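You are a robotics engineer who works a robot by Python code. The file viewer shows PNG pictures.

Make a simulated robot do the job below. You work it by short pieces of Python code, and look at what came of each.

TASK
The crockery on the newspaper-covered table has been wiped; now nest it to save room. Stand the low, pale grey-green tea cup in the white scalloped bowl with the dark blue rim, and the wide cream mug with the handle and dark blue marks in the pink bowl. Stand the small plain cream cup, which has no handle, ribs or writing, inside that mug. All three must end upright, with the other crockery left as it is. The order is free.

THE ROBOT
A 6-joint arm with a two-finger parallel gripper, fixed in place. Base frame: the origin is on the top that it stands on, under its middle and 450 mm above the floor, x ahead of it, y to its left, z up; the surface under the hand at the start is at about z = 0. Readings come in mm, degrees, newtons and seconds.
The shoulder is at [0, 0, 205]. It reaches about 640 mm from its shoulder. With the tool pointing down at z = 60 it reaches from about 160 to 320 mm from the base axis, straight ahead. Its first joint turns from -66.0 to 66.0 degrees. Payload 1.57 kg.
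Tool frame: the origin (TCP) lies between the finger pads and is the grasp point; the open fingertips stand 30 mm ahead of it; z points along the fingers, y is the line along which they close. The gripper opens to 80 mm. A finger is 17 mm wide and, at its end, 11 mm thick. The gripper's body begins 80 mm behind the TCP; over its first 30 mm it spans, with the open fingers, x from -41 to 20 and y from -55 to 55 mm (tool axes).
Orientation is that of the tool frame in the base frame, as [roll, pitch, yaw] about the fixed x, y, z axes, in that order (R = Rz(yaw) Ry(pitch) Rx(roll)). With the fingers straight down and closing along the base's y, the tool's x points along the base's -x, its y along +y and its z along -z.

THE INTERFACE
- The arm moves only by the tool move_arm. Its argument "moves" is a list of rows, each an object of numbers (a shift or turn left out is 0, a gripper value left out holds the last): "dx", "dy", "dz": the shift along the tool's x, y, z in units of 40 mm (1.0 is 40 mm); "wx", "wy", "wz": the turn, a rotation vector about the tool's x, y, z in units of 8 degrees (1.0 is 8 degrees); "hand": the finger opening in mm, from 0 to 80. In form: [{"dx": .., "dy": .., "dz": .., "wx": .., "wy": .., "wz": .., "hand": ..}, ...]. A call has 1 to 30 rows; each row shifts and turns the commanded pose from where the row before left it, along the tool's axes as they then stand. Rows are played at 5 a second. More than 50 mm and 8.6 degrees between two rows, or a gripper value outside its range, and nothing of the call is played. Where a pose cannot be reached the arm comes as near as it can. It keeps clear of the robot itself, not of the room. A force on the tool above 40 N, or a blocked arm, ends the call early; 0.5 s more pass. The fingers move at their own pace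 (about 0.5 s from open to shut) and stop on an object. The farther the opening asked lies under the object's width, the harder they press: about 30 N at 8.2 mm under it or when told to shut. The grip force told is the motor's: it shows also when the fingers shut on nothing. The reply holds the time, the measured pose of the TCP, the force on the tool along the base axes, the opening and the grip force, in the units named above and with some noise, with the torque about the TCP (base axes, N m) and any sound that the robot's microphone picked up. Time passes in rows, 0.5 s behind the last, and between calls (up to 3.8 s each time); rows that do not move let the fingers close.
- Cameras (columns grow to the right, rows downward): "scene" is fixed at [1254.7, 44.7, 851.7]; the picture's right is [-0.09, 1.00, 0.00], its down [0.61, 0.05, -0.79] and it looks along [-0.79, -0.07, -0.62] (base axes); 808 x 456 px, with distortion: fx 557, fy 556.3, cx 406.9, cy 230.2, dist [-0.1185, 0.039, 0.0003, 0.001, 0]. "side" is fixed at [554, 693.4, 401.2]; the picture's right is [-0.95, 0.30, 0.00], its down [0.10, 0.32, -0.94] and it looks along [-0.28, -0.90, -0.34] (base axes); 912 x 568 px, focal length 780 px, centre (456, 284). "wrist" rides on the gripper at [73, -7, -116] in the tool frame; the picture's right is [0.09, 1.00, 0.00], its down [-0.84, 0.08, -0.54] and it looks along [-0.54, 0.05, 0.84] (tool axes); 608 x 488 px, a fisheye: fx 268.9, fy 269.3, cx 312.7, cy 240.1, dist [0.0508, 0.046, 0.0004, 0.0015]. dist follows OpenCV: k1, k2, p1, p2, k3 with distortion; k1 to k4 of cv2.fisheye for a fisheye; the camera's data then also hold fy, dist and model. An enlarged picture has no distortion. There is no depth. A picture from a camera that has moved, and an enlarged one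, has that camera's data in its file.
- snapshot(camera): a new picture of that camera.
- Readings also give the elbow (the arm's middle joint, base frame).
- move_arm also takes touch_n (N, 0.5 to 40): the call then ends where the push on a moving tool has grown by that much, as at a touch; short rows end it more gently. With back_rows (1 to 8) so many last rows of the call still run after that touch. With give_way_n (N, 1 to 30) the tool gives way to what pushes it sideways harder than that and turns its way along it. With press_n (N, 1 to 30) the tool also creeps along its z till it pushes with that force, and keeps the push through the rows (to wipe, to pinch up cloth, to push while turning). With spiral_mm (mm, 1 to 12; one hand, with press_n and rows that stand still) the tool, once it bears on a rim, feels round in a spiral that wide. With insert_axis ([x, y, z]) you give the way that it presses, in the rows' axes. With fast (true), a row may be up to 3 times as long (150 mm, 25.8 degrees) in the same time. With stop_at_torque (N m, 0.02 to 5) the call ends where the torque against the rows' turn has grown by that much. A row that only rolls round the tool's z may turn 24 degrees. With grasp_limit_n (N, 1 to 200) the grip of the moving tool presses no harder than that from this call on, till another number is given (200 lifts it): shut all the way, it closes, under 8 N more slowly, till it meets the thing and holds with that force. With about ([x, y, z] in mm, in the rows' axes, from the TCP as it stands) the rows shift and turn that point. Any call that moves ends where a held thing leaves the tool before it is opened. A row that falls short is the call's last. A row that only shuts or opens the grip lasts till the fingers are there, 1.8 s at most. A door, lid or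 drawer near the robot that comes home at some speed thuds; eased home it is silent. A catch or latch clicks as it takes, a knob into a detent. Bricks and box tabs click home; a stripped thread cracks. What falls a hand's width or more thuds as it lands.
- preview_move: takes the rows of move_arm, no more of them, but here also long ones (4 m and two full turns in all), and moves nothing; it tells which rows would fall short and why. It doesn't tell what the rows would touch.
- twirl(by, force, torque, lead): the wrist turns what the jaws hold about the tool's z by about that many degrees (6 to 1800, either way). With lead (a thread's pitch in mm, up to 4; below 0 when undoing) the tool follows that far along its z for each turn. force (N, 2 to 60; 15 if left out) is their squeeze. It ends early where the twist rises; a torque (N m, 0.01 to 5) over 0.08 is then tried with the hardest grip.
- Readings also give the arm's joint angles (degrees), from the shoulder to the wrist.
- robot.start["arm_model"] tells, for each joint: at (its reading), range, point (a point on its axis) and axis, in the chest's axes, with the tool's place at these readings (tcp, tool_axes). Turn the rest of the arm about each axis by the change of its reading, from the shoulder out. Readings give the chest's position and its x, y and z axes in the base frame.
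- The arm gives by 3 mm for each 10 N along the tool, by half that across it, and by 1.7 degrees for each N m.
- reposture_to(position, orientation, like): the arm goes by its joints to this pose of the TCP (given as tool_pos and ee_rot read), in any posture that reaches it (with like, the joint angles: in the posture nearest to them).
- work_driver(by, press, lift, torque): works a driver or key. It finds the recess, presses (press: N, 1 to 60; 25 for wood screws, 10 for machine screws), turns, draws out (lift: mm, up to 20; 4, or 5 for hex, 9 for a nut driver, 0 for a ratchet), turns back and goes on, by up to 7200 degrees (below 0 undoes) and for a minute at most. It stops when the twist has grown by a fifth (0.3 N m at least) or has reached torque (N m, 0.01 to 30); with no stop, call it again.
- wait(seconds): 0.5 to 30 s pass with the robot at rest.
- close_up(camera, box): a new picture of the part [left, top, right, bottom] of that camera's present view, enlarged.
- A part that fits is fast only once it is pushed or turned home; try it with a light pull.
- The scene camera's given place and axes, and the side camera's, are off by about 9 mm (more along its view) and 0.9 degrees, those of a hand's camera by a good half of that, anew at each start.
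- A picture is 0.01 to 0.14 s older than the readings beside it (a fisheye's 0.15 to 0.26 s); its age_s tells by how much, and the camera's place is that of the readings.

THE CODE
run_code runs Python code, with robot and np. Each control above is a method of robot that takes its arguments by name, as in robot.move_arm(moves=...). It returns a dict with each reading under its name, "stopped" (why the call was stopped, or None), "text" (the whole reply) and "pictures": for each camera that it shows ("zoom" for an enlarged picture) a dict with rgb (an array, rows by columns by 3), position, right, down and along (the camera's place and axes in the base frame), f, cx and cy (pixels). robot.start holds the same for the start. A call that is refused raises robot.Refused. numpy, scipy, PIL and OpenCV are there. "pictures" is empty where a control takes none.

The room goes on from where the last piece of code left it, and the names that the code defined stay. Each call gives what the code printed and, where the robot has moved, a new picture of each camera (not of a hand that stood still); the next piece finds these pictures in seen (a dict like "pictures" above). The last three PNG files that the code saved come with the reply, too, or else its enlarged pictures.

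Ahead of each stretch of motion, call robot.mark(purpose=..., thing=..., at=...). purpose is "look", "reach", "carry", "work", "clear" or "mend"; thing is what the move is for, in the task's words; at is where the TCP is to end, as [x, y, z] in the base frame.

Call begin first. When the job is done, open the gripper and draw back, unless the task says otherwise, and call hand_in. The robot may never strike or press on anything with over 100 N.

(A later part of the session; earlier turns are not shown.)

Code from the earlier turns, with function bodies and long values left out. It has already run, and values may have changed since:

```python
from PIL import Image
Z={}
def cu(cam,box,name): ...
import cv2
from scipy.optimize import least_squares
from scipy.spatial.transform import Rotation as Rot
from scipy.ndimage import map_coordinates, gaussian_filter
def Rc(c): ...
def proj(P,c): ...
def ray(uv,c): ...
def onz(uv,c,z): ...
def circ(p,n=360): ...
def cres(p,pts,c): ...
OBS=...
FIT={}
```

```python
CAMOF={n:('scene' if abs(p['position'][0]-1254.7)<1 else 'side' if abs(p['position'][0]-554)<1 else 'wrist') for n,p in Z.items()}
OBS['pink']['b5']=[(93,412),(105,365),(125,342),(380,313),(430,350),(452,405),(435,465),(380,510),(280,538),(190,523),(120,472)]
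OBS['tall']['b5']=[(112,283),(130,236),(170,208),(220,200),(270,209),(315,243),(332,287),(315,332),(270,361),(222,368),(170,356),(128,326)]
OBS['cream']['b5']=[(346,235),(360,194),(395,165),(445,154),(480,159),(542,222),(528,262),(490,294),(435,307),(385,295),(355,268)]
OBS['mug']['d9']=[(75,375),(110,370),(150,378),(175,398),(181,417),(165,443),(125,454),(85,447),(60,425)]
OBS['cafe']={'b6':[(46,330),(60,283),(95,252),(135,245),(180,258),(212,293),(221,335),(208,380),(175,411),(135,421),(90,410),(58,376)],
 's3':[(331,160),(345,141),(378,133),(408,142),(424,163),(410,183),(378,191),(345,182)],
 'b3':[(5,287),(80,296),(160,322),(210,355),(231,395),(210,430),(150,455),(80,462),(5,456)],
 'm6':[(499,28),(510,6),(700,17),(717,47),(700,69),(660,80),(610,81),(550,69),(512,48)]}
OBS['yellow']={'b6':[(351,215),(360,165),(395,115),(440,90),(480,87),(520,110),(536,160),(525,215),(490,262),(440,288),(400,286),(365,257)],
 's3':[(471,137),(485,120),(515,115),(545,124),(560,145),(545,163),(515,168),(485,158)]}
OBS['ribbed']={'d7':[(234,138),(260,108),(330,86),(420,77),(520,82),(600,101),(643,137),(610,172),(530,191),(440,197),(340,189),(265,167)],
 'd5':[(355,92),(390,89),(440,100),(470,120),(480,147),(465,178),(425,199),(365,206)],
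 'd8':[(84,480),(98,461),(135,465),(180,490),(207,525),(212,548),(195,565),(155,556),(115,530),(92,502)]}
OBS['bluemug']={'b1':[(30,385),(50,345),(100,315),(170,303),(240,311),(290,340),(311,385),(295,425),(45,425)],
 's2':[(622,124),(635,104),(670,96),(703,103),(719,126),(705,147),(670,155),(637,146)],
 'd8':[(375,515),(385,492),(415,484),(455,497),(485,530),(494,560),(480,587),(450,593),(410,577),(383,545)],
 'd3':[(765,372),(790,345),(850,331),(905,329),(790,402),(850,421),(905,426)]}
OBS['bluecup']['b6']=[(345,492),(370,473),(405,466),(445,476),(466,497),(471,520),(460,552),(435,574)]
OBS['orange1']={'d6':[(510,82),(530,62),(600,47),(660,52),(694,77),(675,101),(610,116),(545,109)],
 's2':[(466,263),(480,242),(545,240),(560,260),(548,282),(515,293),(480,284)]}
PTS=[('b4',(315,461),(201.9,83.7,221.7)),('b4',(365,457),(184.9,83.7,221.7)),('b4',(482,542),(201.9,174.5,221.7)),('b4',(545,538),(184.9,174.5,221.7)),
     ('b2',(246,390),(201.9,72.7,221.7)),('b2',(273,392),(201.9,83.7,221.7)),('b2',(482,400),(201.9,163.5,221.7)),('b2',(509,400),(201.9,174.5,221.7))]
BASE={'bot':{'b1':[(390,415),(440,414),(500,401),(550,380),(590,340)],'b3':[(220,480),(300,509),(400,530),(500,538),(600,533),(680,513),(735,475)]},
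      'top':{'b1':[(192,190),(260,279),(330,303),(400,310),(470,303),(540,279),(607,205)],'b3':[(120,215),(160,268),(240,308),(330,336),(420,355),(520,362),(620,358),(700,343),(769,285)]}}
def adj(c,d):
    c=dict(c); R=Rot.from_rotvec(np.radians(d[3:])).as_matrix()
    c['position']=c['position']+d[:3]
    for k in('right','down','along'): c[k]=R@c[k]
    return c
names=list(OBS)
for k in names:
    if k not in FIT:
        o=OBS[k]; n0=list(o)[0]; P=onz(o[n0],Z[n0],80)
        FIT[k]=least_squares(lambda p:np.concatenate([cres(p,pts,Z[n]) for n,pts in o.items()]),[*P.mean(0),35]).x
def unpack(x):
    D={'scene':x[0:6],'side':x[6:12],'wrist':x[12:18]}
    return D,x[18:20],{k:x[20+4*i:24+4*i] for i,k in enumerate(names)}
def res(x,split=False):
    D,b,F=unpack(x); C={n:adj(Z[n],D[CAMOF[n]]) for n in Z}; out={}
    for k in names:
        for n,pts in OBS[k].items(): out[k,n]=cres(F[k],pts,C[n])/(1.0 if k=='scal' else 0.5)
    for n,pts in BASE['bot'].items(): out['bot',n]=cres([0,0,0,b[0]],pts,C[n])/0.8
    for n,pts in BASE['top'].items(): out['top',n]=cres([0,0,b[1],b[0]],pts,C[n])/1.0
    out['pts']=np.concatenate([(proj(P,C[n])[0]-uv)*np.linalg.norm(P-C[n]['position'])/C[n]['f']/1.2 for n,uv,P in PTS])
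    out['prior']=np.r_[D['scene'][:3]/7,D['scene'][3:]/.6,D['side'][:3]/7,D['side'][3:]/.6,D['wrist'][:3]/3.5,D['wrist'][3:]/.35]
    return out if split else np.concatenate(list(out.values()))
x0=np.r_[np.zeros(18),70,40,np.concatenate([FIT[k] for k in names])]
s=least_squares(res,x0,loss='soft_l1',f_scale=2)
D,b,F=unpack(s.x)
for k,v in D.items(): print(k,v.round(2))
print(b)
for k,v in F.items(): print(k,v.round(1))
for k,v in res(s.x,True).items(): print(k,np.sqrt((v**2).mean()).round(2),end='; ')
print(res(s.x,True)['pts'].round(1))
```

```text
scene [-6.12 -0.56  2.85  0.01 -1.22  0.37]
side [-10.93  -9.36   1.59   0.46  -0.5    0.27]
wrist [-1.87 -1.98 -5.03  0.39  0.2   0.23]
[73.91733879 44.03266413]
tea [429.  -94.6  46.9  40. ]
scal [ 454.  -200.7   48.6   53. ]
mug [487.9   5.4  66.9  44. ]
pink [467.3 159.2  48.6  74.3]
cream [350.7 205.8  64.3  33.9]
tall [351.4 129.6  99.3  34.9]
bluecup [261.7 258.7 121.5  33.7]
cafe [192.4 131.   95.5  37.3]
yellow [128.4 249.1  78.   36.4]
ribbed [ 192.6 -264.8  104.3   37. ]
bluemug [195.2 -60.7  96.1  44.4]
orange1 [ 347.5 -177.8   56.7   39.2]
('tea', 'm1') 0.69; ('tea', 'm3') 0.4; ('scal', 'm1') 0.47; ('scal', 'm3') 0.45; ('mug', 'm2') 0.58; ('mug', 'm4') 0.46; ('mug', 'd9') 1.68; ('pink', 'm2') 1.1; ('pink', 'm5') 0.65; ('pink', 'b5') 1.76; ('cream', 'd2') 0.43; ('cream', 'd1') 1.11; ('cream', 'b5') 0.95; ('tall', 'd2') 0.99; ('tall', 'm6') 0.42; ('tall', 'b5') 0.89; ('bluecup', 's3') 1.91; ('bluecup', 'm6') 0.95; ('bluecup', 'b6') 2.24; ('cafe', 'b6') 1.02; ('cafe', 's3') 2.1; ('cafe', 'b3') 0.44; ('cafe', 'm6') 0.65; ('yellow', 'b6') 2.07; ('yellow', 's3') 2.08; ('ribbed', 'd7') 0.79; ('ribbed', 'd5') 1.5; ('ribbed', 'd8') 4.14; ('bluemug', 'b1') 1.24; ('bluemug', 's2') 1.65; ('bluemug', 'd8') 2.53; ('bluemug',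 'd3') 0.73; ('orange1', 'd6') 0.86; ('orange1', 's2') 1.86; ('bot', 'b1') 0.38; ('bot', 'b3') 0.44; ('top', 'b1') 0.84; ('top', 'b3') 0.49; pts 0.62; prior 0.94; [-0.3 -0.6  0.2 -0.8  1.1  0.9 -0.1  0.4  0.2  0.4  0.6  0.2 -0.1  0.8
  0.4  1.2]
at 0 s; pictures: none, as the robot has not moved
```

```python
AM=robot.start['arm_model']; CH=np.array([0,0,205.])
q0=np.array(AM['at']); PT=np.array(AM['point']); AX=np.array(AM['axis']); RG=np.array(AM['range'])
JI=[0,1,3,4,5,6]
def fk(q,allp=False):
    R=np.eye(3); t=np.zeros(3); pts=[]
    for i in JI:
        a=AX[i]/np.linalg.norm(AX[i]); Ri=Rot.from_rotvec(a*np.radians(q[i]-q0[i])).as_matrix()
        pts.append(R@PT[i]+t+CH)
        t=R@(PT[i]-Ri@PT[i])+t; R=R@Ri
    p=R@np.array(AM['tcp'])+t+CH; Rt=R@np.array(AM['tool_axes']).T
    return (p,Rt,np.array(pts)) if allp else (p,Rt)
def ik(p,R,qi=None):
    qi=q0.copy() if qi is None else np.array(qi,float)
    def f(x):
        q=np.zeros(7); q[JI]=x; pp,RR=fk(q)
        return np.r_[pp-p,200*Rot.from_matrix(RR@R.T).as_rotvec()]
    s=least_squares(f,np.clip(qi[JI],RG[JI,0]+.1,RG[JI,1]-.1),bounds=(RG[JI,0],RG[JI,1]))
    q=np.zeros(7); q[JI]=s.x; return q,np.linalg.norm(s.fun)
R0=np.diag([-1.,1,-1])
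def ori(az,tilt,roll=0):
    # az: heading of the plane in which the tool leans; tilt>0: fingers point outward; roll>0: fingers point toward +y(local)
    return Rot.from_euler('z',az,degrees=True).as_matrix()@Rot.from_euler('x',roll,degrees=True).as_matrix()@Rot.from_euler('y',-tilt,degrees=True).as_matrix()@R0
print(ori(0,20))
print(fk(q0))
for z in (60,90,130,170):
  for r in (320,380,410,440,470,495):
    for t in range(0,50,1):
        q,e=ik(np.array([r,0,z]),ori(0,t),[0,30,0,50,0,80,0])
        if e<0.3: print(z,r,'min tilt',t,q.round(0)); break
def cur_from(r): return np.array(r['tool_pos'],float),Rot.from_euler('xyz',r['ee_rot'],degrees=True).as_matrix()
def row_between(p0,Ra,p1,Rb,hand=None):
    d=Ra.T@(p1-p0)/40; w=np.degrees(Rot.from_matrix(Ra.T@Rb).as_rotvec())/8
    r=dict(dx=float(d[0]),dy=float(d[1]),dz=float(d[2]),wx=float(w[0]),wy=float(w[1]),wz=float(w[2]))
    if hand is not None: r['hand']=float(hand)
    return r
pc,Rcur=cur_from(robot.start)
for p,t in [((400,0,60),0),((495,0,70),20),((495,0,70),28)]:
    print(p,t,robot.preview_move(moves=[row_between(pc,Rcur,np.array(p),ori(0,t))])['text'])
```

```text
[[-0.93969262  0.          0.34202014]
 [ 0.          1.          0.        ]
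 [-0.34202014  0.         -0.93969262]]
(array([193.7, 122.6, 250.7]), array([[-1.e+00, -4.e-04,  1.e-04],
       [-4.e-04,  1.e+00,  1.e-04],
       [-1.e-04,  1.e-04, -1.e+00]]))
60 320 min tilt 0 [-7. 36.  0. 93. -0. 52.  7.]
60 380 min tilt 0 [-6. 51.  0. 62. -0. 67.  6.]
60 410 min tilt 0 [-6. 64.  0. 36. -0. 80.  6.]
60 440 min tilt 6 [-6. 70.  0. 23. -1. 81.  6.]
60 470 min tilt 14 [-6. 71.  0. 24. -1. 72.  6.]
60 495 min tilt 21 [-6. 70.  0. 27. -2. 62.  6.]
90 320 min tilt 0 [-7. 32.  0. 89. -0. 59.  7.]
90 380 min tilt 0 [-6. 49.  0. 58. -0. 73.  6.]
90 410 min tilt 0 [-6. 64.  0. 26. -0. 90.  6.]
90 440 min tilt 8 [-6. 64.  0. 27. -1. 81.  6.]
90 470 min tilt 15 [-6. 70.  0. 15. -1. 79.  6.]
90 495 min tilt 22 [-6. 68.  0. 23. -2. 67.  6.]
130 320 min tilt 0 [-7. 29.  0. 83. -0. 68.  7.]
130 380 min tilt 0 [-6. 48.  0. 48. -0. 84.  6.]
130 410 min tilt 3 [-6. 59.  0. 25. -0. 93.  6.]
130 440 min tilt 10 [-6. 65.  0. 13. -1. 92.  6.]
130 470 min tilt 18 [-6. 63.  0. 21. -2. 78.  6.]
130 495 min tilt 25 [-6. 61.  0. 27. -3. 67.  6.]
170 320 min tilt 0 [-7. 27.  0. 74. -0. 79.  7.]
170 380 min tilt 0 [-6. 51.  0. 30. -0. 99.  6.]
170 410 min tilt 7 [-6. 54.  0. 23. -1. 95.  6.]
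170 440 min tilt 14 [-6. 60.  0. 13. -1. 93.  6.]
170 470 min tilt 22 [-6. 56.  0. 25. -2. 77.  6.]
170 495 min tilt 28 [-6. 58.  0. 23. -3. 71.  6.]
(400, 0, 60) 0 every row is in reach
(495, 0, 70) 20 would fall short: row 1 (row 1: the arm is stretched; short by 5.0 mm and 0.0 degrees; no clear posture reaches the last pose from here; it does with the tool turned by [10.0, -11.0, 4.0] degrees about the base axes)
(495, 0, 70) 28 every row is in reach
at 0 s; pictures: scene, wrist, side
```

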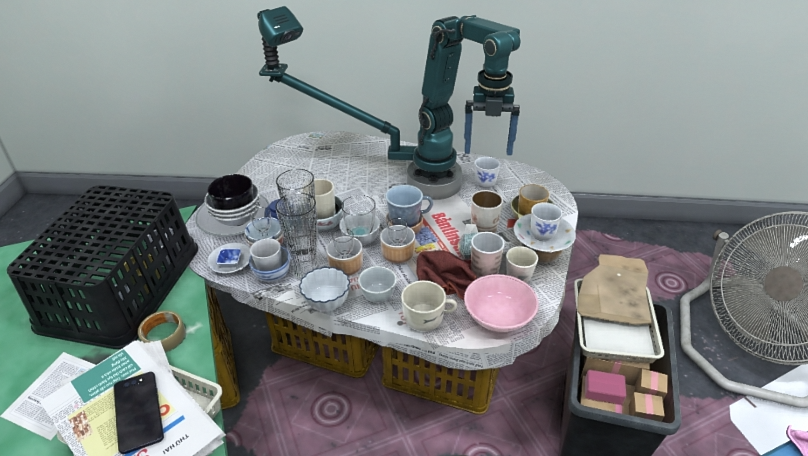

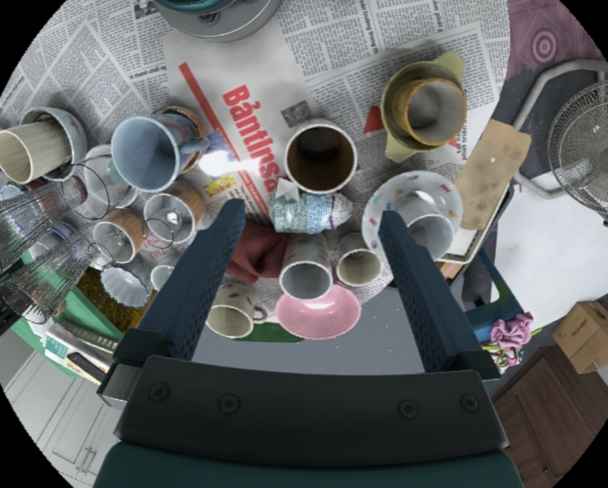

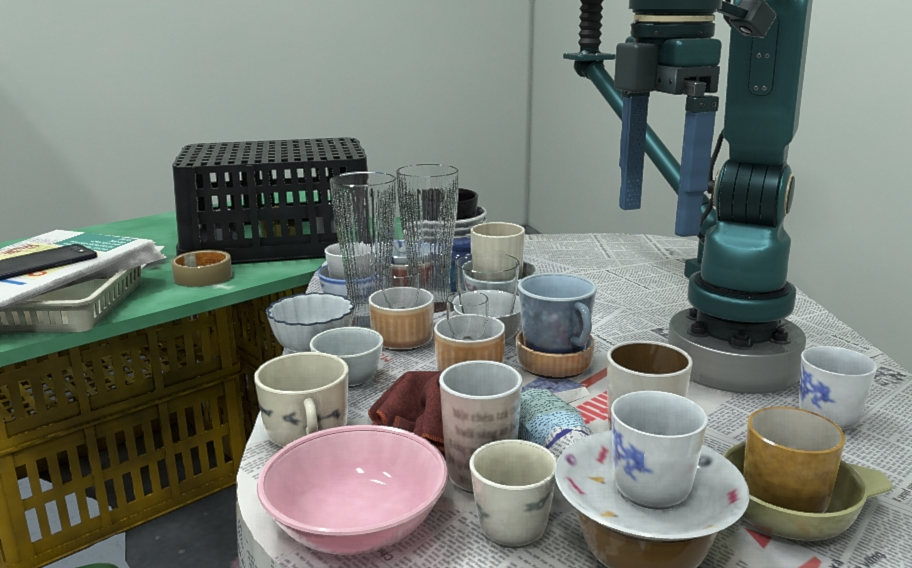

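```python
cu('side',[315,150,525,345],'g1')
cu('scene',[262,160,425,280],'g2')
cu('side',[600,0,830,130],'g3')
for n in('g1','g2','g3'): CAMOF[n]='scene' if n=='g2' else 'side'
```

```text
g1 {'position': array([554. , 693.4, 401.2]), 'right': array([-0.9538,  0.3004,  0.    ]), 'down': array([ 0.1019,  0.3236, -0.9407]), 'along': array([-0.2826, -0.8972, -0.3393]), 'f': 2272.8, 'cx': 560.9, 'cy': 390.3, 'age_s': 0.046, 'rgb': (568, 912, 3)}
g2 {'position': array([1254.7,   44.7,  851.7]), 'right': array([-0.0857,  0.9963,  0.    ]), 'down': array([ 0.613 ,  0.0527, -0.7883]), 'along': array([-0.7854, -0.0675, -0.6153]), 'f': 2090.0, 'cx': 644.7, 'cy': 266.4, 'age_s': 0.048, 'rgb': (455, 808, 3)}
g3 {'position': array([554. , 693.4, 401.2]), 'right': array([-0.9538,  0.3004,  0.    ]), 'down': array([ 0.1019,  0.3236, -0.9407]), 'along': array([-0.2826, -0.8972, -0.3393]), 'f': 3094.0, 'cx': -571.0, 'cy': 1126.1, 'age_s': 0.046, 'rgb': (568, 912, 3)}
at 0 s; pictures: g1.png, g2.png, g3.png
```

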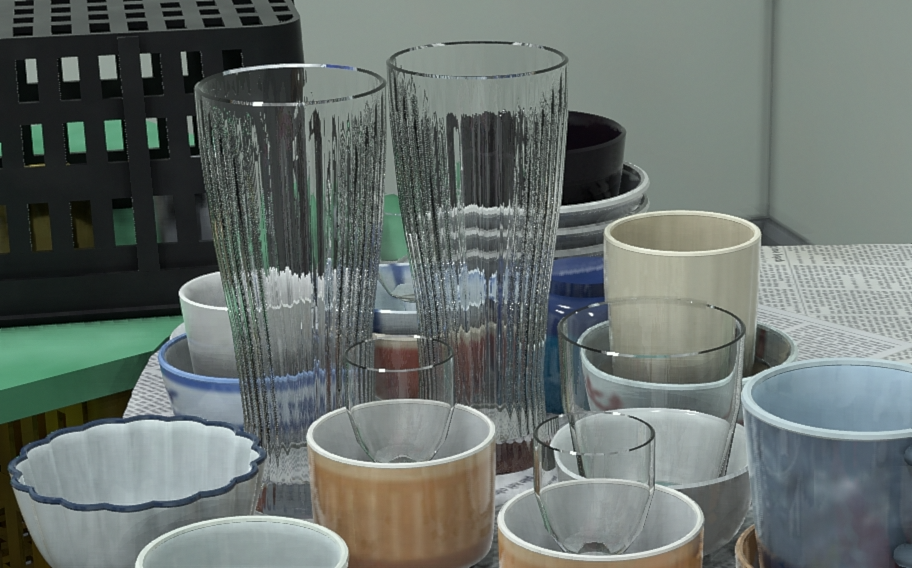

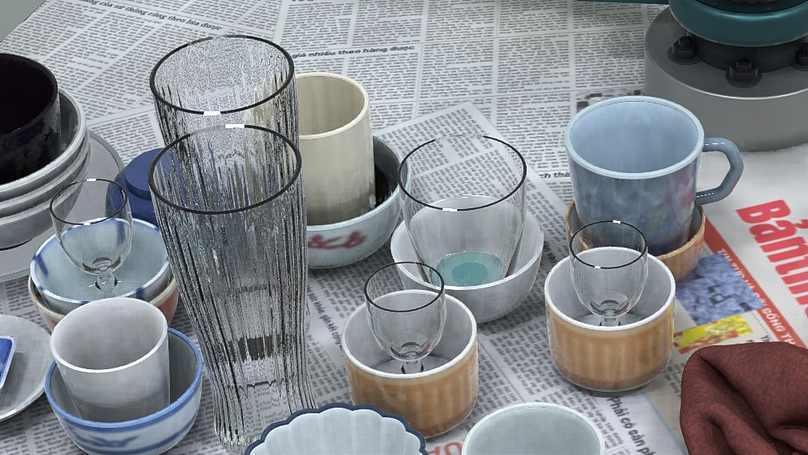

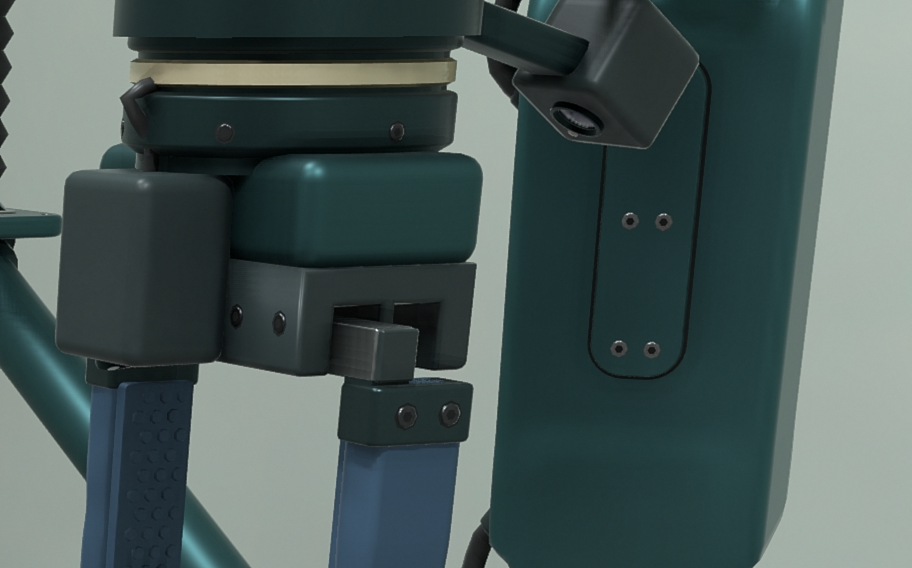

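```python
def C(n): return adj(Z[n],D[CAMOF[n]])
O2={'glass1':{'g1':[(195,90),(220,71),(290,63),(360,68),(386,82),(360,97),(290,104),(220,102)],'g2':[(148,172),(175,137),(235,125),(285,138),(302,165),(280,198),(215,213),(165,201)]},
'glass2':{'g1':[(387,62),(415,46),(480,40),(545,45),(569,60),(545,73),(480,79),(410,75)],'g2':[(150,77),(175,46),(235,35),(280,46),(295,70),(275,101),(215,116),(165,104)]},
'shot1':{'g1':[(346,353),(370,337),(400,333),(440,339),(455,351),(435,367),(400,372),(360,366)],'g2':[(364,288),(378,267),(405,260),(435,269),(446,286),(433,306),(405,313),(375,305)]},
'shot2':{'g1':[(534,434),(555,416),(595,410),(640,417),(656,432),(635,450),(595,456),(550,450)],'g2':[(570,243),(583,225),(610,219),(637,227),(648,245),(635,263),(608,269),(580,261)]},
'tumbler':{'g1':[(558,327),(590,305),(650,297),(720,306),(746,326),(720,348),(650,357),(585,348)],'g2':[(398,173),(420,145),(465,135),(510,147),(527,172),(505,201),(455,211),(412,198)]},
'orange2':{'g1':[(497,523),(530,491),(600,478),(675,488),(704,520)],'g2':[(544,283),(560,258),(660,260),(677,285),(660,314),(610,328),(562,314)]},
'plate':{'m6':[(367,320),(390,265),(450,230),(500,218),(770,262),(830,310),(861,385),(835,440),(760,484),(660,497),(540,480),(440,428),(385,370)],'s3':[(456,242),(475,212),(500,202),(610,222),(638,265),(615,298),(560,313),(505,302),(468,273)],
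  'b6':[(229,492),(245,435),(300,380),(380,358),(450,374),(490,420),(495,460),(235,535)]},
}
for k,o in O2.items():
    n0=list(o)[0]; P=onz(o[n0],C(n0),100)
    s=least_squares(lambda p:np.concatenate([cres(p,pts,C(n)) for n,pts in o.items()]),[*P.mean(0),35])
    F[k]=s.x; print(k,s.x.round(1),np.sqrt((s.fun**2).mean()).round(2))
# profile from silhouettes: for a ray, the closest approach to the vertical axis
def prof(k,n,pts):
    c=C(n); d=ray(pts,c); o=c['position']; ctr=F[k][:2]; out=[]
    for di in d:
        zs=np.arange(0,F[k][2]+1,1.); P=o+di*((zs-o[2])/di[2])[:,None]
        out.append(np.hypot(*(P[:,:2]-ctr).T))
    return zs,np.array(out)
SIL={'tea':{'m1':[(468,185),(480,222),(497,255),(520,282),(555,303),(600,308),(640,300),(675,280),(700,250),(716,210),(724,178)],'m3':[(728,315),(722,360),(712,405),(695,445),(670,472),(640,490)]},
'scal':{'m1':[(66,260),(85,290),(112,322),(140,348),(185,367),(230,371),(280,363),(325,342),(355,315),(378,280),(393,240)],'m3':[(186,180),(197,215),(213,255),(235,292),(262,317),(300,336),(585,190),(580,215)]},
'mug':{'m2':[(50,210),(55,255),(62,290),(80,322),(120,348),(165,356),(210,345),(245,318),(260,290),(272,225)],'m4':[(212,225),(225,290),(238,360),(250,425),(262,465),(285,495),(330,522),(669,200),(667,300),(664,400)]},
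'cream':{'d1':[(290,245),(298,300),(307,360),(316,420),(326,460),(350,490),(400,511),(450,514),(510,503),(555,475),(577,440),(588,380),(598,320),(606,265)]},
'pink':{'m5':[(150,395),(185,435),(240,478),(320,510),(400,520),(480,512),(560,487),(640,440),(695,388),(728,335)],'m2':[(420,292),(455,323),(510,350),(575,361),(640,350),(680,328)]}}
for k,o in SIL.items():
    A=np.vstack([prof(k,n,p)[1] for n,p in o.items()]); zs=np.arange(0,F[k][2]+1,1.)
    r=A.min(0); print(k,[(int(z),round(float(x),1)) for z,x in zip(zs[::4],r[::4])])
```

```text
glass1 [ 371.4 -264.1  187.6   40.8] 0.69
glass2 [ 282.  -288.1  186.9   41.3] 0.56
shot1 [ 347.1 -178.1   91.7   23.2] 0.55
shot2 [299.2 -66.   92.4  23.1] 0.32
tumbler [ 243.5 -161.3   97.4   39. ] 0.37
orange2 [296.4 -66.   58.2  39.1] 0.81
plate [265.2 260.7  69.5  69.1] 0.84
tea [(0, 19.5), (4, 24.3), (8, 28.1), (12, 31.2), (16, 33.2), (20, 34.7), (24, 36.0), (28, 36.6), (32, 37.7), (36, 38.4), (40, 38.6), (44, 39.5)]
scal [(0, 29.5), (4, 34.0), (8, 38.2), (12, 41.2), (16, 43.5), (20, 45.1), (24, 46.7), (28, 47.7), (32, 48.6), (36, 50.1), (40, 51.6), (44, 51.9), (48, 54.0)]
mug [(0, 31.1), (4, 34.8), (8, 38.1), (12, 39.6), (16, 40.4), (20, 41.3), (24, 41.4), (28, 41.5), (32, 41.3), (36, 41.8), (40, 42.8), (44, 42.5), (48, 42.7), (52, 43.1), (56, 42.9), (60, 43.5), (64, 44.5)]
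cream [(0, 16.1), (4, 21.0), (8, 25.4), (12, 27.2), (16, 28.0), (20, 29.6), (24, 29.1), (28, 29.2), (32, 30.3), (36, 30.9), (40, 30.7), (44, 31.3), (48, 32.3), (52, 31.8), (56, 32.3), (60, 33.8), (64, 35.9)]
pink [(0, 35.0), (4, 39.9), (8, 44.7), (12, 49.6), (16, 54.2), (20, 57.7), (24, 61.2), (28, 63.2), (32, 65.3), (36, 67.5), (40, 69.6), (44, 72.1), (48, 74.7)]
at 0 s; pictures: none, as the robot has not moved
```

```python
def tri(obs):
    A=np.zeros((3,3)); b=np.zeros(3)
    for c,uv in obs:
        d=ray([uv],c)[0]; M=np.eye(3)-np.outer(d,d); A+=M; b+=M@c['position']
    return np.linalg.solve(A,b)
top=tri([(C('m2'),(279,199)),(C('m4'),(472,305))]); print('handle top joint',top,np.degrees(np.arctan2(*(top[:2]-F['mug'][:2])[::-1])))
mid=tri([(C('m2'),(322,221)),(C('m4'),(493,430)),(C('d9'),(210,393))]); print('handle mid',mid,np.degrees(np.arctan2(*(mid[:2]-F['mug'][:2])[::-1])))
ha=np.arctan2(*(mid[:2]-F['mug'][:2])[::-1]); hn=np.array([-np.sin(ha),np.cos(ha),0]); hd=np.array([np.cos(ha),np.sin(ha),0]); m0=np.r_[F['mug'][:2],0]
for uv in [(279,188),(305,190),(325,201),(334,220),(330,240),(315,254),(290,260),(268,260)]:
    c=C('m2'); d=ray([uv],c)[0]; t=((m0-c['position'])@hn)/(d@hn); P=c['position']+t*d
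    print(uv,round((P-m0)@hd,1),round(P[2],1))
INN={'mug':('m4',[(226,188),(245,148),(310,105),(400,80),(480,74),(560,80),(625,106),(649,146),(630,188),(560,225),(470,248),(390,254),(310,245),(248,220)]),
'cream':('d1',[(299,205),(315,167),(370,136),(440,125),(515,133),(575,162),(598,200),(580,247),(520,280),(450,289),(375,277),(317,246)]),
'tea':('m3',[(397,305),(415,275),(480,245),(570,233),(650,239),(705,261),(719,285),(700,314),(640,343),(560,357)]),
'scal':('m3',[(198,150),(215,113),(275,90),(400,67),(490,72),(548,91),(586,124),(545,161),(490,184),(410,198),(330,203),(265,195),(215,175)])}
for k,(n,pts) in INN.items():
    s=least_squares(lambda p:cres([p[0],p[1],F[k][2],p[2]],pts,C(n)),[*F[k][:2],F[k][3]-3]); print(k,'inner',s.x.round(1),F[k].round(1))
rs=[robot.snapshot(camera='side') for _ in range(4)]
print(rs[0].keys())
print([r.get('tool_pos') for r in rs],[r.get('wrist_force') for r in rs])
```

```text
handle top joint [488.24525758  50.01175482  58.71019474] 89.60219595599759
handle mid [486.93569184  67.15620824  44.31603134] 90.92718500662238
(279, 188) 44.4 63.5
(305, 190) 54.3 63.2
(325, 201) 62.2 57.8
(334, 220) 66.2 47.6
(330, 240) 65.3 36.3
(315, 254) 59.9 27.9
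(290, 260) 50.4 23.7
(268, 260) 41.9 23.0
mug inner [488.1   5.4  39.3] [487.9   5.4  66.9  44. ]
cream inner [351.3 205.9  30.1] [350.7 205.8  64.3  33.9]
tea inner [429.4 -94.   36.2] [429.  -94.6  46.9  40. ]
scal inner [ 454.  -201.3   47.7] [ 454.  -200.7   48.6   53. ]
dict_keys(['stopped', 'text', 'taken', 'pictures'])
[None, None, None, None] [None, None, None, None]
at 0 s; pictures: none, as the robot has not moved
```

```python
def grip_pose(ctr,rimz,Rout,slope,thick,phi,lam,dlow,side):
    # side=+1: tool y points out of the cup; -1: into it. dlow: depth of the finger's lowest corner under the rim
    ph,sg,la=np.radians([phi,slope,lam]); n=np.array([np.cos(ph),np.sin(ph),0]); zz=np.array([0,0,1.])
    u=n*np.sin(sg)+zz*np.cos(sg); N=n*np.cos(sg)-zz*np.sin(sg); y=side*N
    t=np.cross(y,u)
    z=-u*np.cos(la)+t*np.sin(la); x=np.cross(y,z)
    d=dlow-8.5*np.sin(la); st=(d*np.tan(la)+8.5/np.cos(la)-8.5*np.cos(la))/2
    half=st+8.5*np.cos(la); sag=half**2/(2*(Rout-thick))
    tip=np.r_[ctr[:2],rimz]+n*Rout-N*(thick+sag)/2-u*d+t*st
    return tip-30*z,np.c_[x,y,z]
def wd(p,R): return np.linalg.norm(p-214*R[:,2]-CH)
def mindist(): 
    return max(np.linalg.norm(fk(np.array([0,30,0,e,0,60,0.]),True)[2][4]-CH) for e in range(2,30))
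print('max wrist dist',mindist())
def show(tag,ctr,rimz,*a,lift=60):
    p,R=grip_pose(ctr,rimz,*a); print(tag,a[3:6],p.round(0),'wd',round(wd(p,R)),'lifted',round(wd(p+[0,0,lift],R)))
for lam in (18,21,24):
  for phi in (70,85,100,115):
    show('scal',F['scal'],53.5,40,10,3.8,phi,lam,19,1,lift=55)
for lam in (22,25,28):
  for phi in (-71,-85,-100):
    show('pink-mug',F['pink'],74,44,3,4.4,phi,lam,26,-1,lift=55)
for lam in (20,23,26):
  for phi in (109,125,140):
    show('pink-cream',F['pink'],80,33.9,4.5,3.8,phi,lam,16,1,lift=68)
```

```text
max wrist dist 424.5357099745339
scal (70, 18, 19) [ 462. -162.   66.] wd 429 lifted 441
scal (85, 18, 19) [ 451. -161.   66.] wd 411 lifted 423
scal (100, 18, 19) [ 441. -163.   66.] wd 400 lifted 412
scal (115, 18, 19) [ 432. -168.   66.] wd 397 lifted 409
scal (70, 21, 19) [ 461. -161.   66.] wd 417 lifted 429
scal (85, 21, 19) [ 450. -161.   66.] wd 400 lifted 411
scal (100, 21, 19) [ 440. -163.   66.] wd 390 lifted 402
scal (115, 21, 19) [ 431. -168.   66.] wd 390 lifted 402
scal (70, 24, 19) [ 460. -161.   66.] wd 406 lifted 417
scal (85, 24, 19) [ 449. -161.   66.] wd 388 lifted 400
scal (100, 24, 19) [ 439. -163.   66.] wd 381 lifted 392
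scal (115, 24, 19) [ 430. -168.   66.] wd 383 lifted 395
pink-mug (-71, 22, 26) [475. 119.  79.] wd 417 lifted 430
pink-mug (-85, 22, 26) [465. 118.  79.] wd 405 lifted 419
pink-mug (-100, 22, 26) [454. 120.  79.] wd 400 lifted 414
pink-mug (-71, 25, 26) [474. 118.  79.] wd 406 lifted 418
pink-mug (-85, 25, 26) [464. 118.  79.] wd 394 lifted 407
pink-mug (-100, 25, 26) [454. 120.  79.] wd 390 lifted 403
pink-mug (-71, 28, 26) [474. 118.  79.] wd 395 lifted 407
pink-mug (-85, 28, 26) [464. 118.  79.] wd 383 lifted 396
pink-mug (-100, 28, 26) [453. 120.  79.] wd 380 lifted 393
pink-cream (109, 20, 16) [450. 187.  95.] wd 426 lifted 445
pink-cream (125, 20, 16) [443. 181.  95.] wd 414 lifted 434
pink-cream (140, 20, 16) [438. 174.  95.] wd 410 lifted 430
pink-cream (109, 23, 16) [449. 187.  95.] wd 414 lifted 433
pink-cream (125, 23, 16) [442. 181.  95.] wd 402 lifted 422
pink-cream (140, 23, 16) [437. 174.  95.] wd 400 lifted 420
pink-cream (109, 26, 16) [448. 187.  95.] wd 402 lifted 421
pink-cream (125, 26, 16) [441. 180.  95.] wd 391 lifted 410
pink-cream (140, 26, 16) [437. 173.  95.] wd 390 lifted 410
at 0 s; pictures: none, as the robot has not moved
```

```python
from scipy.spatial.transform import Slerp
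from scipy.interpolate import CubicSpline, PchipInterpolator
def boxpts(x,y,z,n=5):
    g=np.array(np.meshgrid(np.linspace(*x,n),np.linspace(*y,n),np.linspace(*z,n))).reshape(3,-1).T; return g
def handpts(w):
    f=np.vstack([boxpts((-8.5,8.5),(s*w/2,s*(w/2+11)),(0,30),4) for s in(1,-1)]+[boxpts((-11,11),(s*w/2,s*(w/2+15)),(-80,0),6) for s in(1,-1)])
    body=np.vstack([boxpts((-41,20),(-55,55),(-115,-70),8),boxpts((-40,40),(-40,40),(-250,-115),8)])
    cam=boxpts((-16,16),(-16,16),(-32,2))@np.array([[0.09,1,0],[-0.84,0.08,-0.54],[-0.54,0.05,0.84]])+[73,-7,-116]
    return {'fing':f,'body':body,'cam':cam}
F['cloth']=np.array([355,50,45,60.]); F['bundle']=np.array([275,130,50,45.]); F['backcup']=np.array([-20,125,70,36.])
def clear(P,skip=()):
    best=(1e9,None)
    for k,o in F.items():
        if k in skip: continue
        dr=np.hypot(P[:,0]-o[0],P[:,1]-o[1])-o[3]; dz=P[:,2]-o[2]
        d=np.where((dr>0)&(dz>0),np.hypot(dr,dz),np.maximum(dr,dz)).min()
        if d<best[0]: best=(round(float(d),1),k)
    return best
def check(poses,w,skip=(),held=None):
    H=handpts(w)
    if held is not None: H['held']=held
    for k,h in H.items():
        print(k,min((clear(h@R.T+p,skip if k in('fing','held') else ())+(i,) for i,(p,R) in enumerate(poses)),key=lambda a:a[0]),end='; ')
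    print('max wd',round(max(wd(p,R) for p,R in poses)))
def path(way,step=28,astep=6,nmin=3,rw=None):
    # smooth path through poses, eased at both ends
    P=np.array([w[0] for w in way]); Rs=Rot.from_matrix([w[1] for w in way])
    seg=np.array([max(np.linalg.norm(P[i+1]-P[i]),np.degrees((Rs[i].inv()*Rs[i+1]).magnitude())*step/astep,1e-3) for i in range(len(P)-1)])
    s=np.r_[0,np.cumsum(seg)]; cs=PchipInterpolator(s,P); rv=PchipInterpolator(s,(Rs*Rs[0].inv()).as_rotvec())
    n=max(nmin,int(np.ceil(s[-1]/step*1.5)))
    t=np.linspace(0,1,n+1)[1:]; e=s[-1]*(3*t**2-2*t**3)
    return [(cs(x),(Rot.from_rotvec(rv(x))*Rs[0]).as_matrix()) for x in e]
def rows_of(start,poses,hand=None):
    out=[]; p,R=start
    for i,(p1,R1) in enumerate(poses):
        h=hand[i] if isinstance(hand,(list,np.ndarray)) else hand
        out.append(row_between(p,R,p1,R1,h)); p,R=p1,R1
    return out
CMD=(np.array([193.6,123.1,251.2]),R0.copy())
def go(poses,hand=None,extra=0,**kw):
    global CMD,LAST
    rows=rows_of(CMD,poses,hand)+[{'dx':0.0}]*extra
    r=robot.move_arm(moves=rows,**kw); LAST=r
    pm,Rm=cur_from(r); CMD=poses[-1]
    print(r['text'])
    print('aim',CMD[0].round(1),'err',(pm-CMD[0]).round(1),np.degrees(Rot.from_matrix(Rm@CMD[1].T).as_rotvec()).round(2))
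    return r
Gt=grip_pose(F['tea'],F['tea'][2],40,10,3.8,95,18,19,1)
Pt=(Gt[0]-38*Gt[1][:,2],Gt[1])
Rmid=Slerp([0,1],Rot.from_matrix([R0,Gt[1]]))(0.85).as_matrix()
ps=path([CMD,(Pt[0]-70*Gt[1][:,2]+[-15,15,0],Rmid),Pt],step=32)
print(len(ps),Gt[0],Pt[0]); check(ps,22); check([Gt],22,skip=('tea',))
print(robot.preview_move(moves=rows_of(CMD,ps,22))['text'])
print([p.round(0).tolist() for p,R in ps]); print(ik(*Gt,[0,50,0,50,0,60,0]))
```

```text
16 [419.39947875 -55.89322805  59.33378543] [407.15455653 -50.66487711  94.924883  ]
fing (19.3, 'tea', 15); body (78.1, 'shot2', 15); cam (73.8, 'shot2', 15); max wd 351
fing (23.8, 'mug', 0); body (62.2, 'mug', 0); cam (38.1, 'shot2', 0); max wd 356
every row is in reach
[[197.0, 120.0, 251.0], [206.0, 112.0, 251.0], [220.0, 99.0, 249.0], [237.0, 83.0, 245.0], [257.0, 66.0, 239.0], [278.0, 48.0, 230.0], [299.0, 30.0, 218.0], [319.0, 13.0, 204.0], [338.0, -3.0, 189.0], [356.0, -16.0, 174.0], [372.0, -27.0, 158.0], [384.0, -36.0, 141.0], [394.0, -43.0, 123.0], [401.0, -47.0, 108.0], [406.0, -50.0, 98.0], [407.0, -51.0, 95.0]]
(array([ -2.061534  ,  44.380344  ,   0.        ,  83.24932008,
       -15.2104522 ,  34.62429765,   6.67341748]), np.float64(3.964950122005121e-13))
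at 0 s; pictures: scene, wrist, side
```

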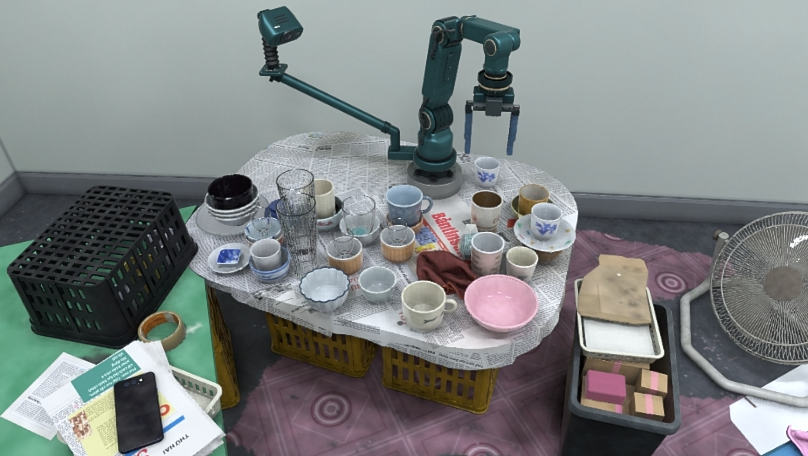

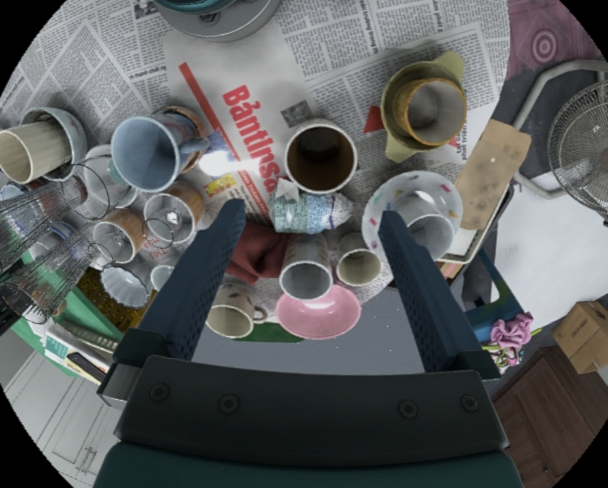

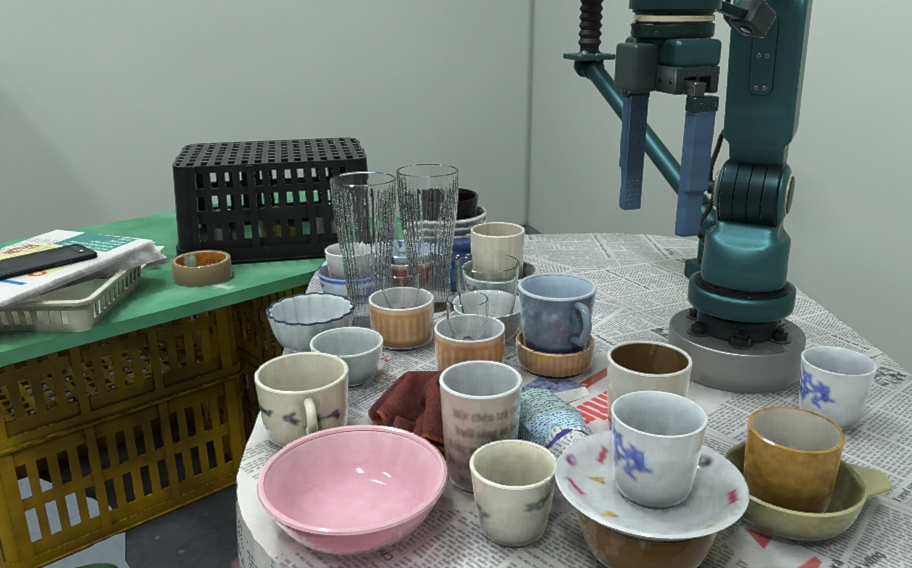

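```python
robot.mark(purpose='reach',thing='low, pale grey-green tea cup',at=Gt[0].round(1).tolist())
hs=list(np.clip(np.linspace(80,24-20,len(ps)),24,80))
r=go(ps,hs)
```

```text
time_s: 3.8
tool_pos: [407.0, -50.6, 93.4]
ee_rot: [-169.8, 17.4, -171.8]
wrist_force: [-0.8, -0.4, 0.6]
ft_torque: [0.0, -0.01, 0.0]
width: 23.8
grasp_force: 0.1
joint angles: [-2.9, 37.9, 0.0, 84.3, -13.4, 40.4, 5.2]
elbow: [160.0, 8.8, 367.3]
joints allow a turn about the tool's z of: [160.0, -170.0]
chest position: [0.5, -0.7, 205.5]
chest axes: [[1.0, 0.0, 0.0], [0.0, 1.0, 0.0], [0.0, 0.0, 1.0]]
aim [407.2 -50.7  94.9] err [-0.2  0.1 -1.5] [0.24 0.36 0.06]
at 4 s; pictures: scene, wrist, side
```

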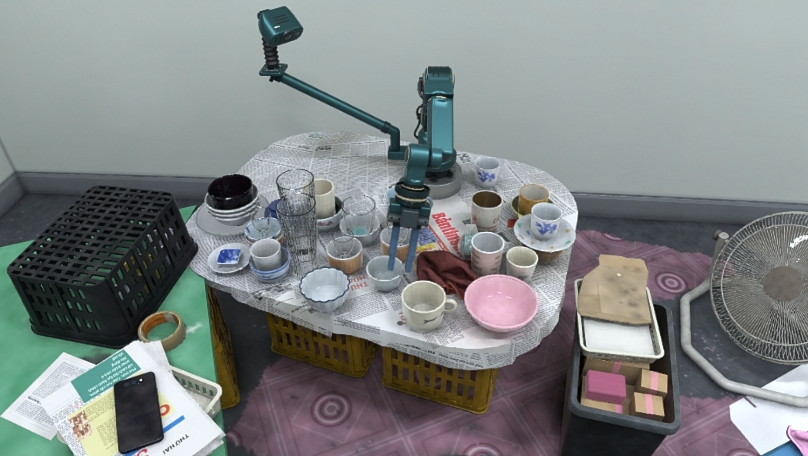

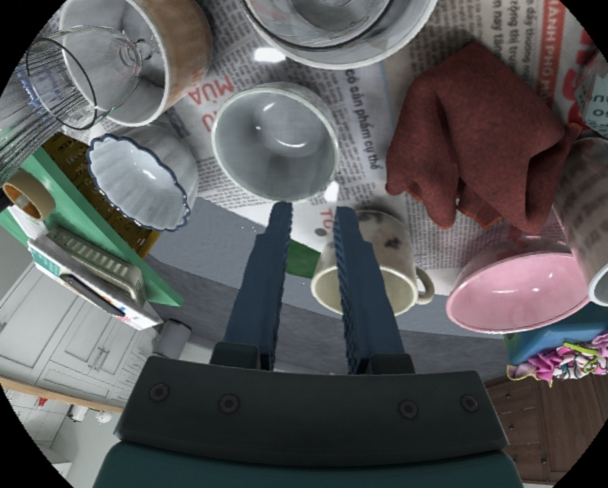

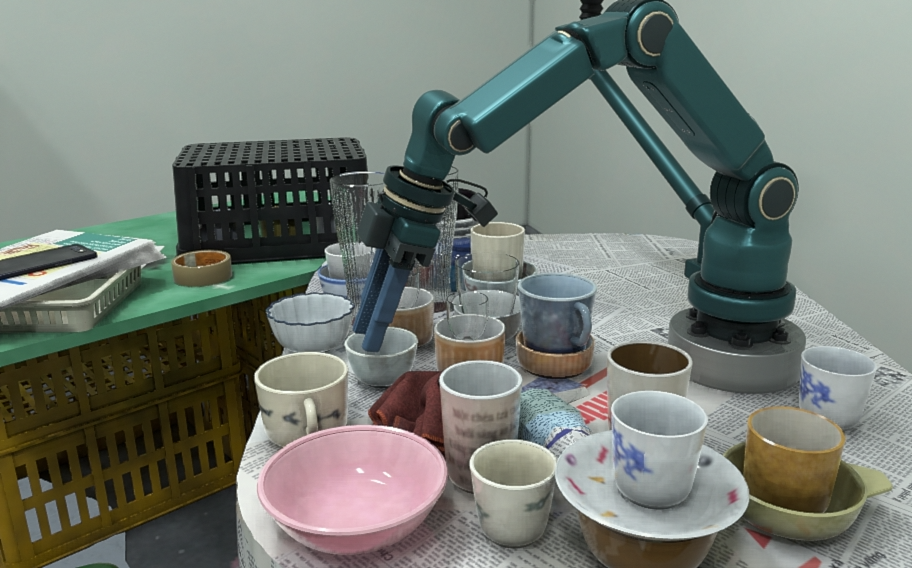

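```python
def cu2(cam,box,name):
    r=robot.close_up(camera=cam,box=box); p=r['pictures']['zoom']; Z[name]=p; CAMOF[name]=cam
    Image.fromarray(p['rgb']).save(name+'.png'); return p
def diffimg(a,b,name):
    d=np.abs(gaussian_filter(a.astype(float),(1,1,0))-gaussian_filter(b.astype(float),(1,1,0))).max(2)
    Image.fromarray(np.clip(d*4,0,255).astype(np.uint8)).save(name)
diffimg(robot.start['pictures']['side']['rgb'],seen['side']['rgb'],'df.png')
cu2('scene',[345,235,435,305],'t1'); cu2('side',[325,290,445,395],'t2')
```

```text
at 4 s; pictures: df.png, t1.png, t2.png
```

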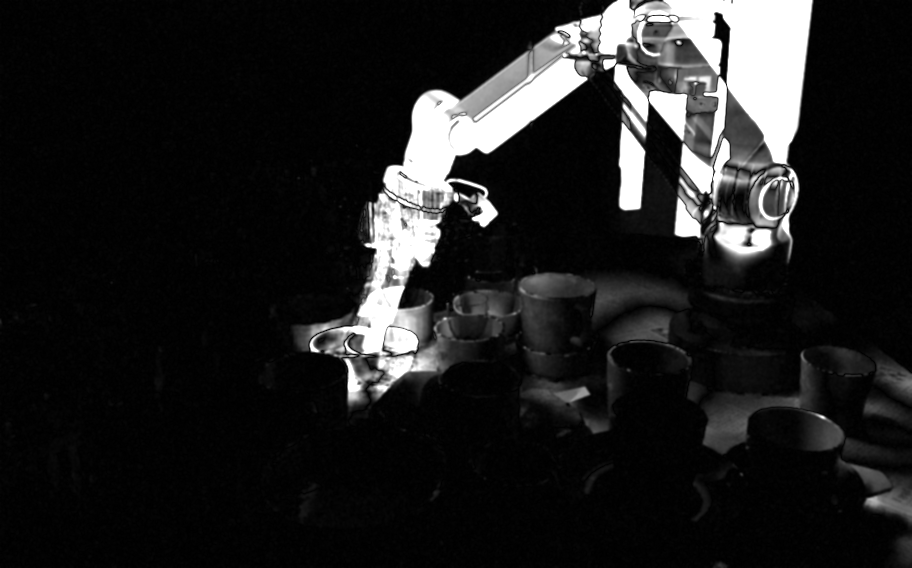

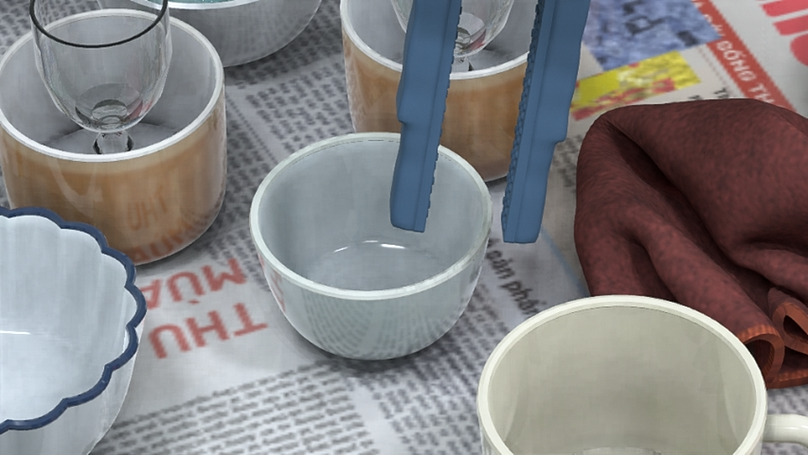

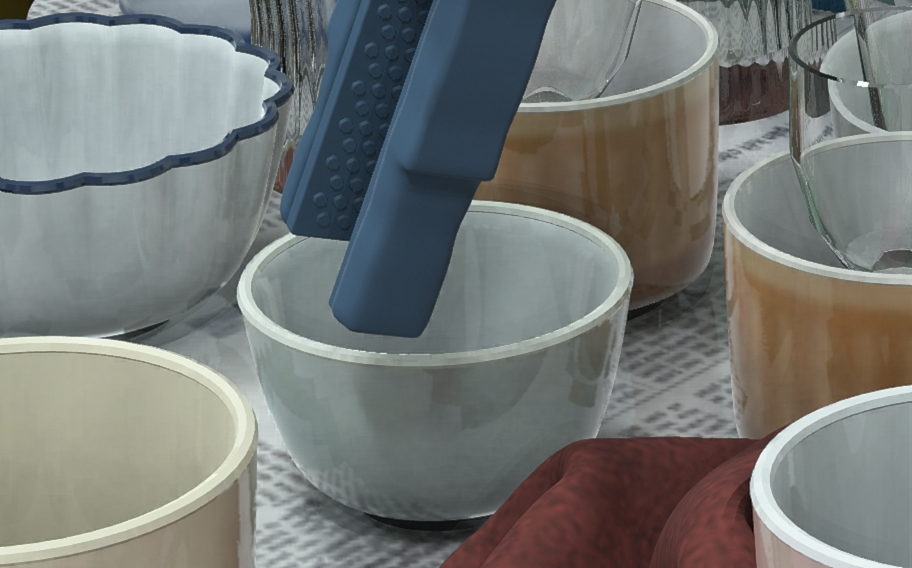

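```python
diffimg(robot.start['pictures']['scene']['rgb'],seen['scene']['rgb'],'df2.png')
cu2('wrist',[195,70,375,250],'t3'); cu2('wrist',[60,100,220,250],'t4')
print(Z['t3']['position'],Z['t3']['along'])
```

```text
[304.3 -51.8 182.7] [ 0.7724  0.0094 -0.6351]
at 4 s; pictures: df2.png, t3.png, t4.png
```

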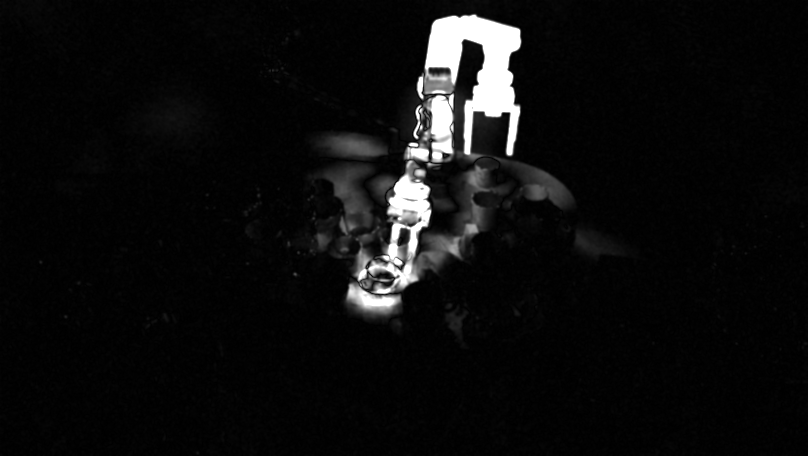

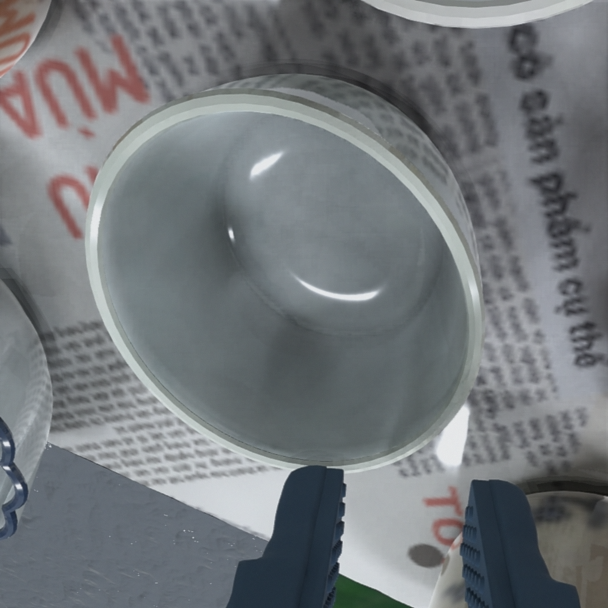

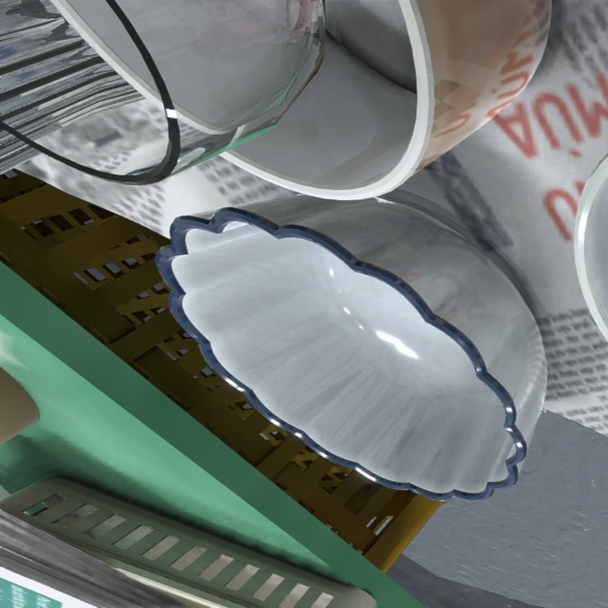

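```python
Rw0=Rc(Z['b5'])   # start wrist axes (rows)
def adjc(n,D):
    c=Z[n]; d=D[CAMOF[n]]
    if CAMOF[n]=='wrist':
        M=Rc(c).T@Rw0; d=np.r_[M@d[:3],M@d[3:]]
    return adj(c,d)
def C(n): return adjc(n,D)
OBS['tea2']={'t1':[(249,215),(265,176),(310,144),(370,132),(395,133),(460,156),(485,183),(493,213),(478,256),(435,289),(375,299),(310,289),(265,257)],
 't2':[(236,292),(250,260),(290,234),(490,201),(560,213),(615,240),(634,275),(615,310),(550,346),(470,363),(400,366),(320,355),(260,327)],
 't3':[(85,235),(95,180),(130,130),(180,100),(240,89),(300,99),(370,133),(430,190),(468,255),(483,330),(468,395),(425,447),(370,468),(270,460),(200,430),(140,372),(100,305)]}
OBS['scal']['t4']=[(157,262),(174,218),(225,207),(290,225),(370,264),(440,316),(490,370),(516,412),(527,450),(515,483),(470,500),(420,492),(340,470),(270,425),(215,375),(175,320)]
pm,Rm=cur_from(LAST)
print('tips',[proj(pm+Rm@np.array(v),C('t1')).round(0) for v in [(-8.5,-23,30),(-8.5,-12,30),(-8.5,12,30),(-8.5,23,30)]],[proj(pm+Rm@np.array(v),C('t2')).round(0) for v in [(-8.5,23,30),(8.5,23,30),(-8.5,-12,30)]],[proj(pm+Rm@np.array(v),C('t3')).round(0) for v in [(8.5,-23,30),(8.5,-12,30),(8.5,12,30),(8.5,23,30)]])
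for n in ('t1','t2','t3'):
    s=least_squares(lambda p:cres([p[0],p[1],F['tea'][2],p[2]],OBS['tea2'][n],C(n)),[395,-80,40]); print(n,s.x.round(1),np.sqrt((s.fun**2).mean()).round(2))
s=least_squares(lambda p:np.concatenate([cres(p,pts,C(n)) for n,pts in OBS['tea2'].items()]),[395,-80,47,40]); print(s.x.round(1),np.sqrt((s.fun**2).mean()).round(2))
F['tea2']=s.x
s=least_squares(lambda p:cres([p[0],p[1],F['scal'][2],p[2]],OBS['scal']['t4'],C('t4')),[454,-200,53]); print(s.x.round(1))
```

```text
tips [array([[379., 231.]]), array([[413., 235.]]), array([[488., 244.]]), array([[523., 249.]])] [array([[337., 327.]]), array([[420., 335.]]), array([[287., 229.]])] [array([[297., 456.]]), array([[353., 461.]]), array([[473., 471.]]), array([[528., 476.]])]
t1 [392.7 -83.1  40. ] 0.33
t2 [393.1 -82.8  39.9] 0.14
t3 [394.2 -88.2  39.5] 0.37
[393.5 -86.   46.8  39.7] 1.71
[ 457.2 -206.1   53.1]
at 4 s; pictures: none, as the robot has not moved
```

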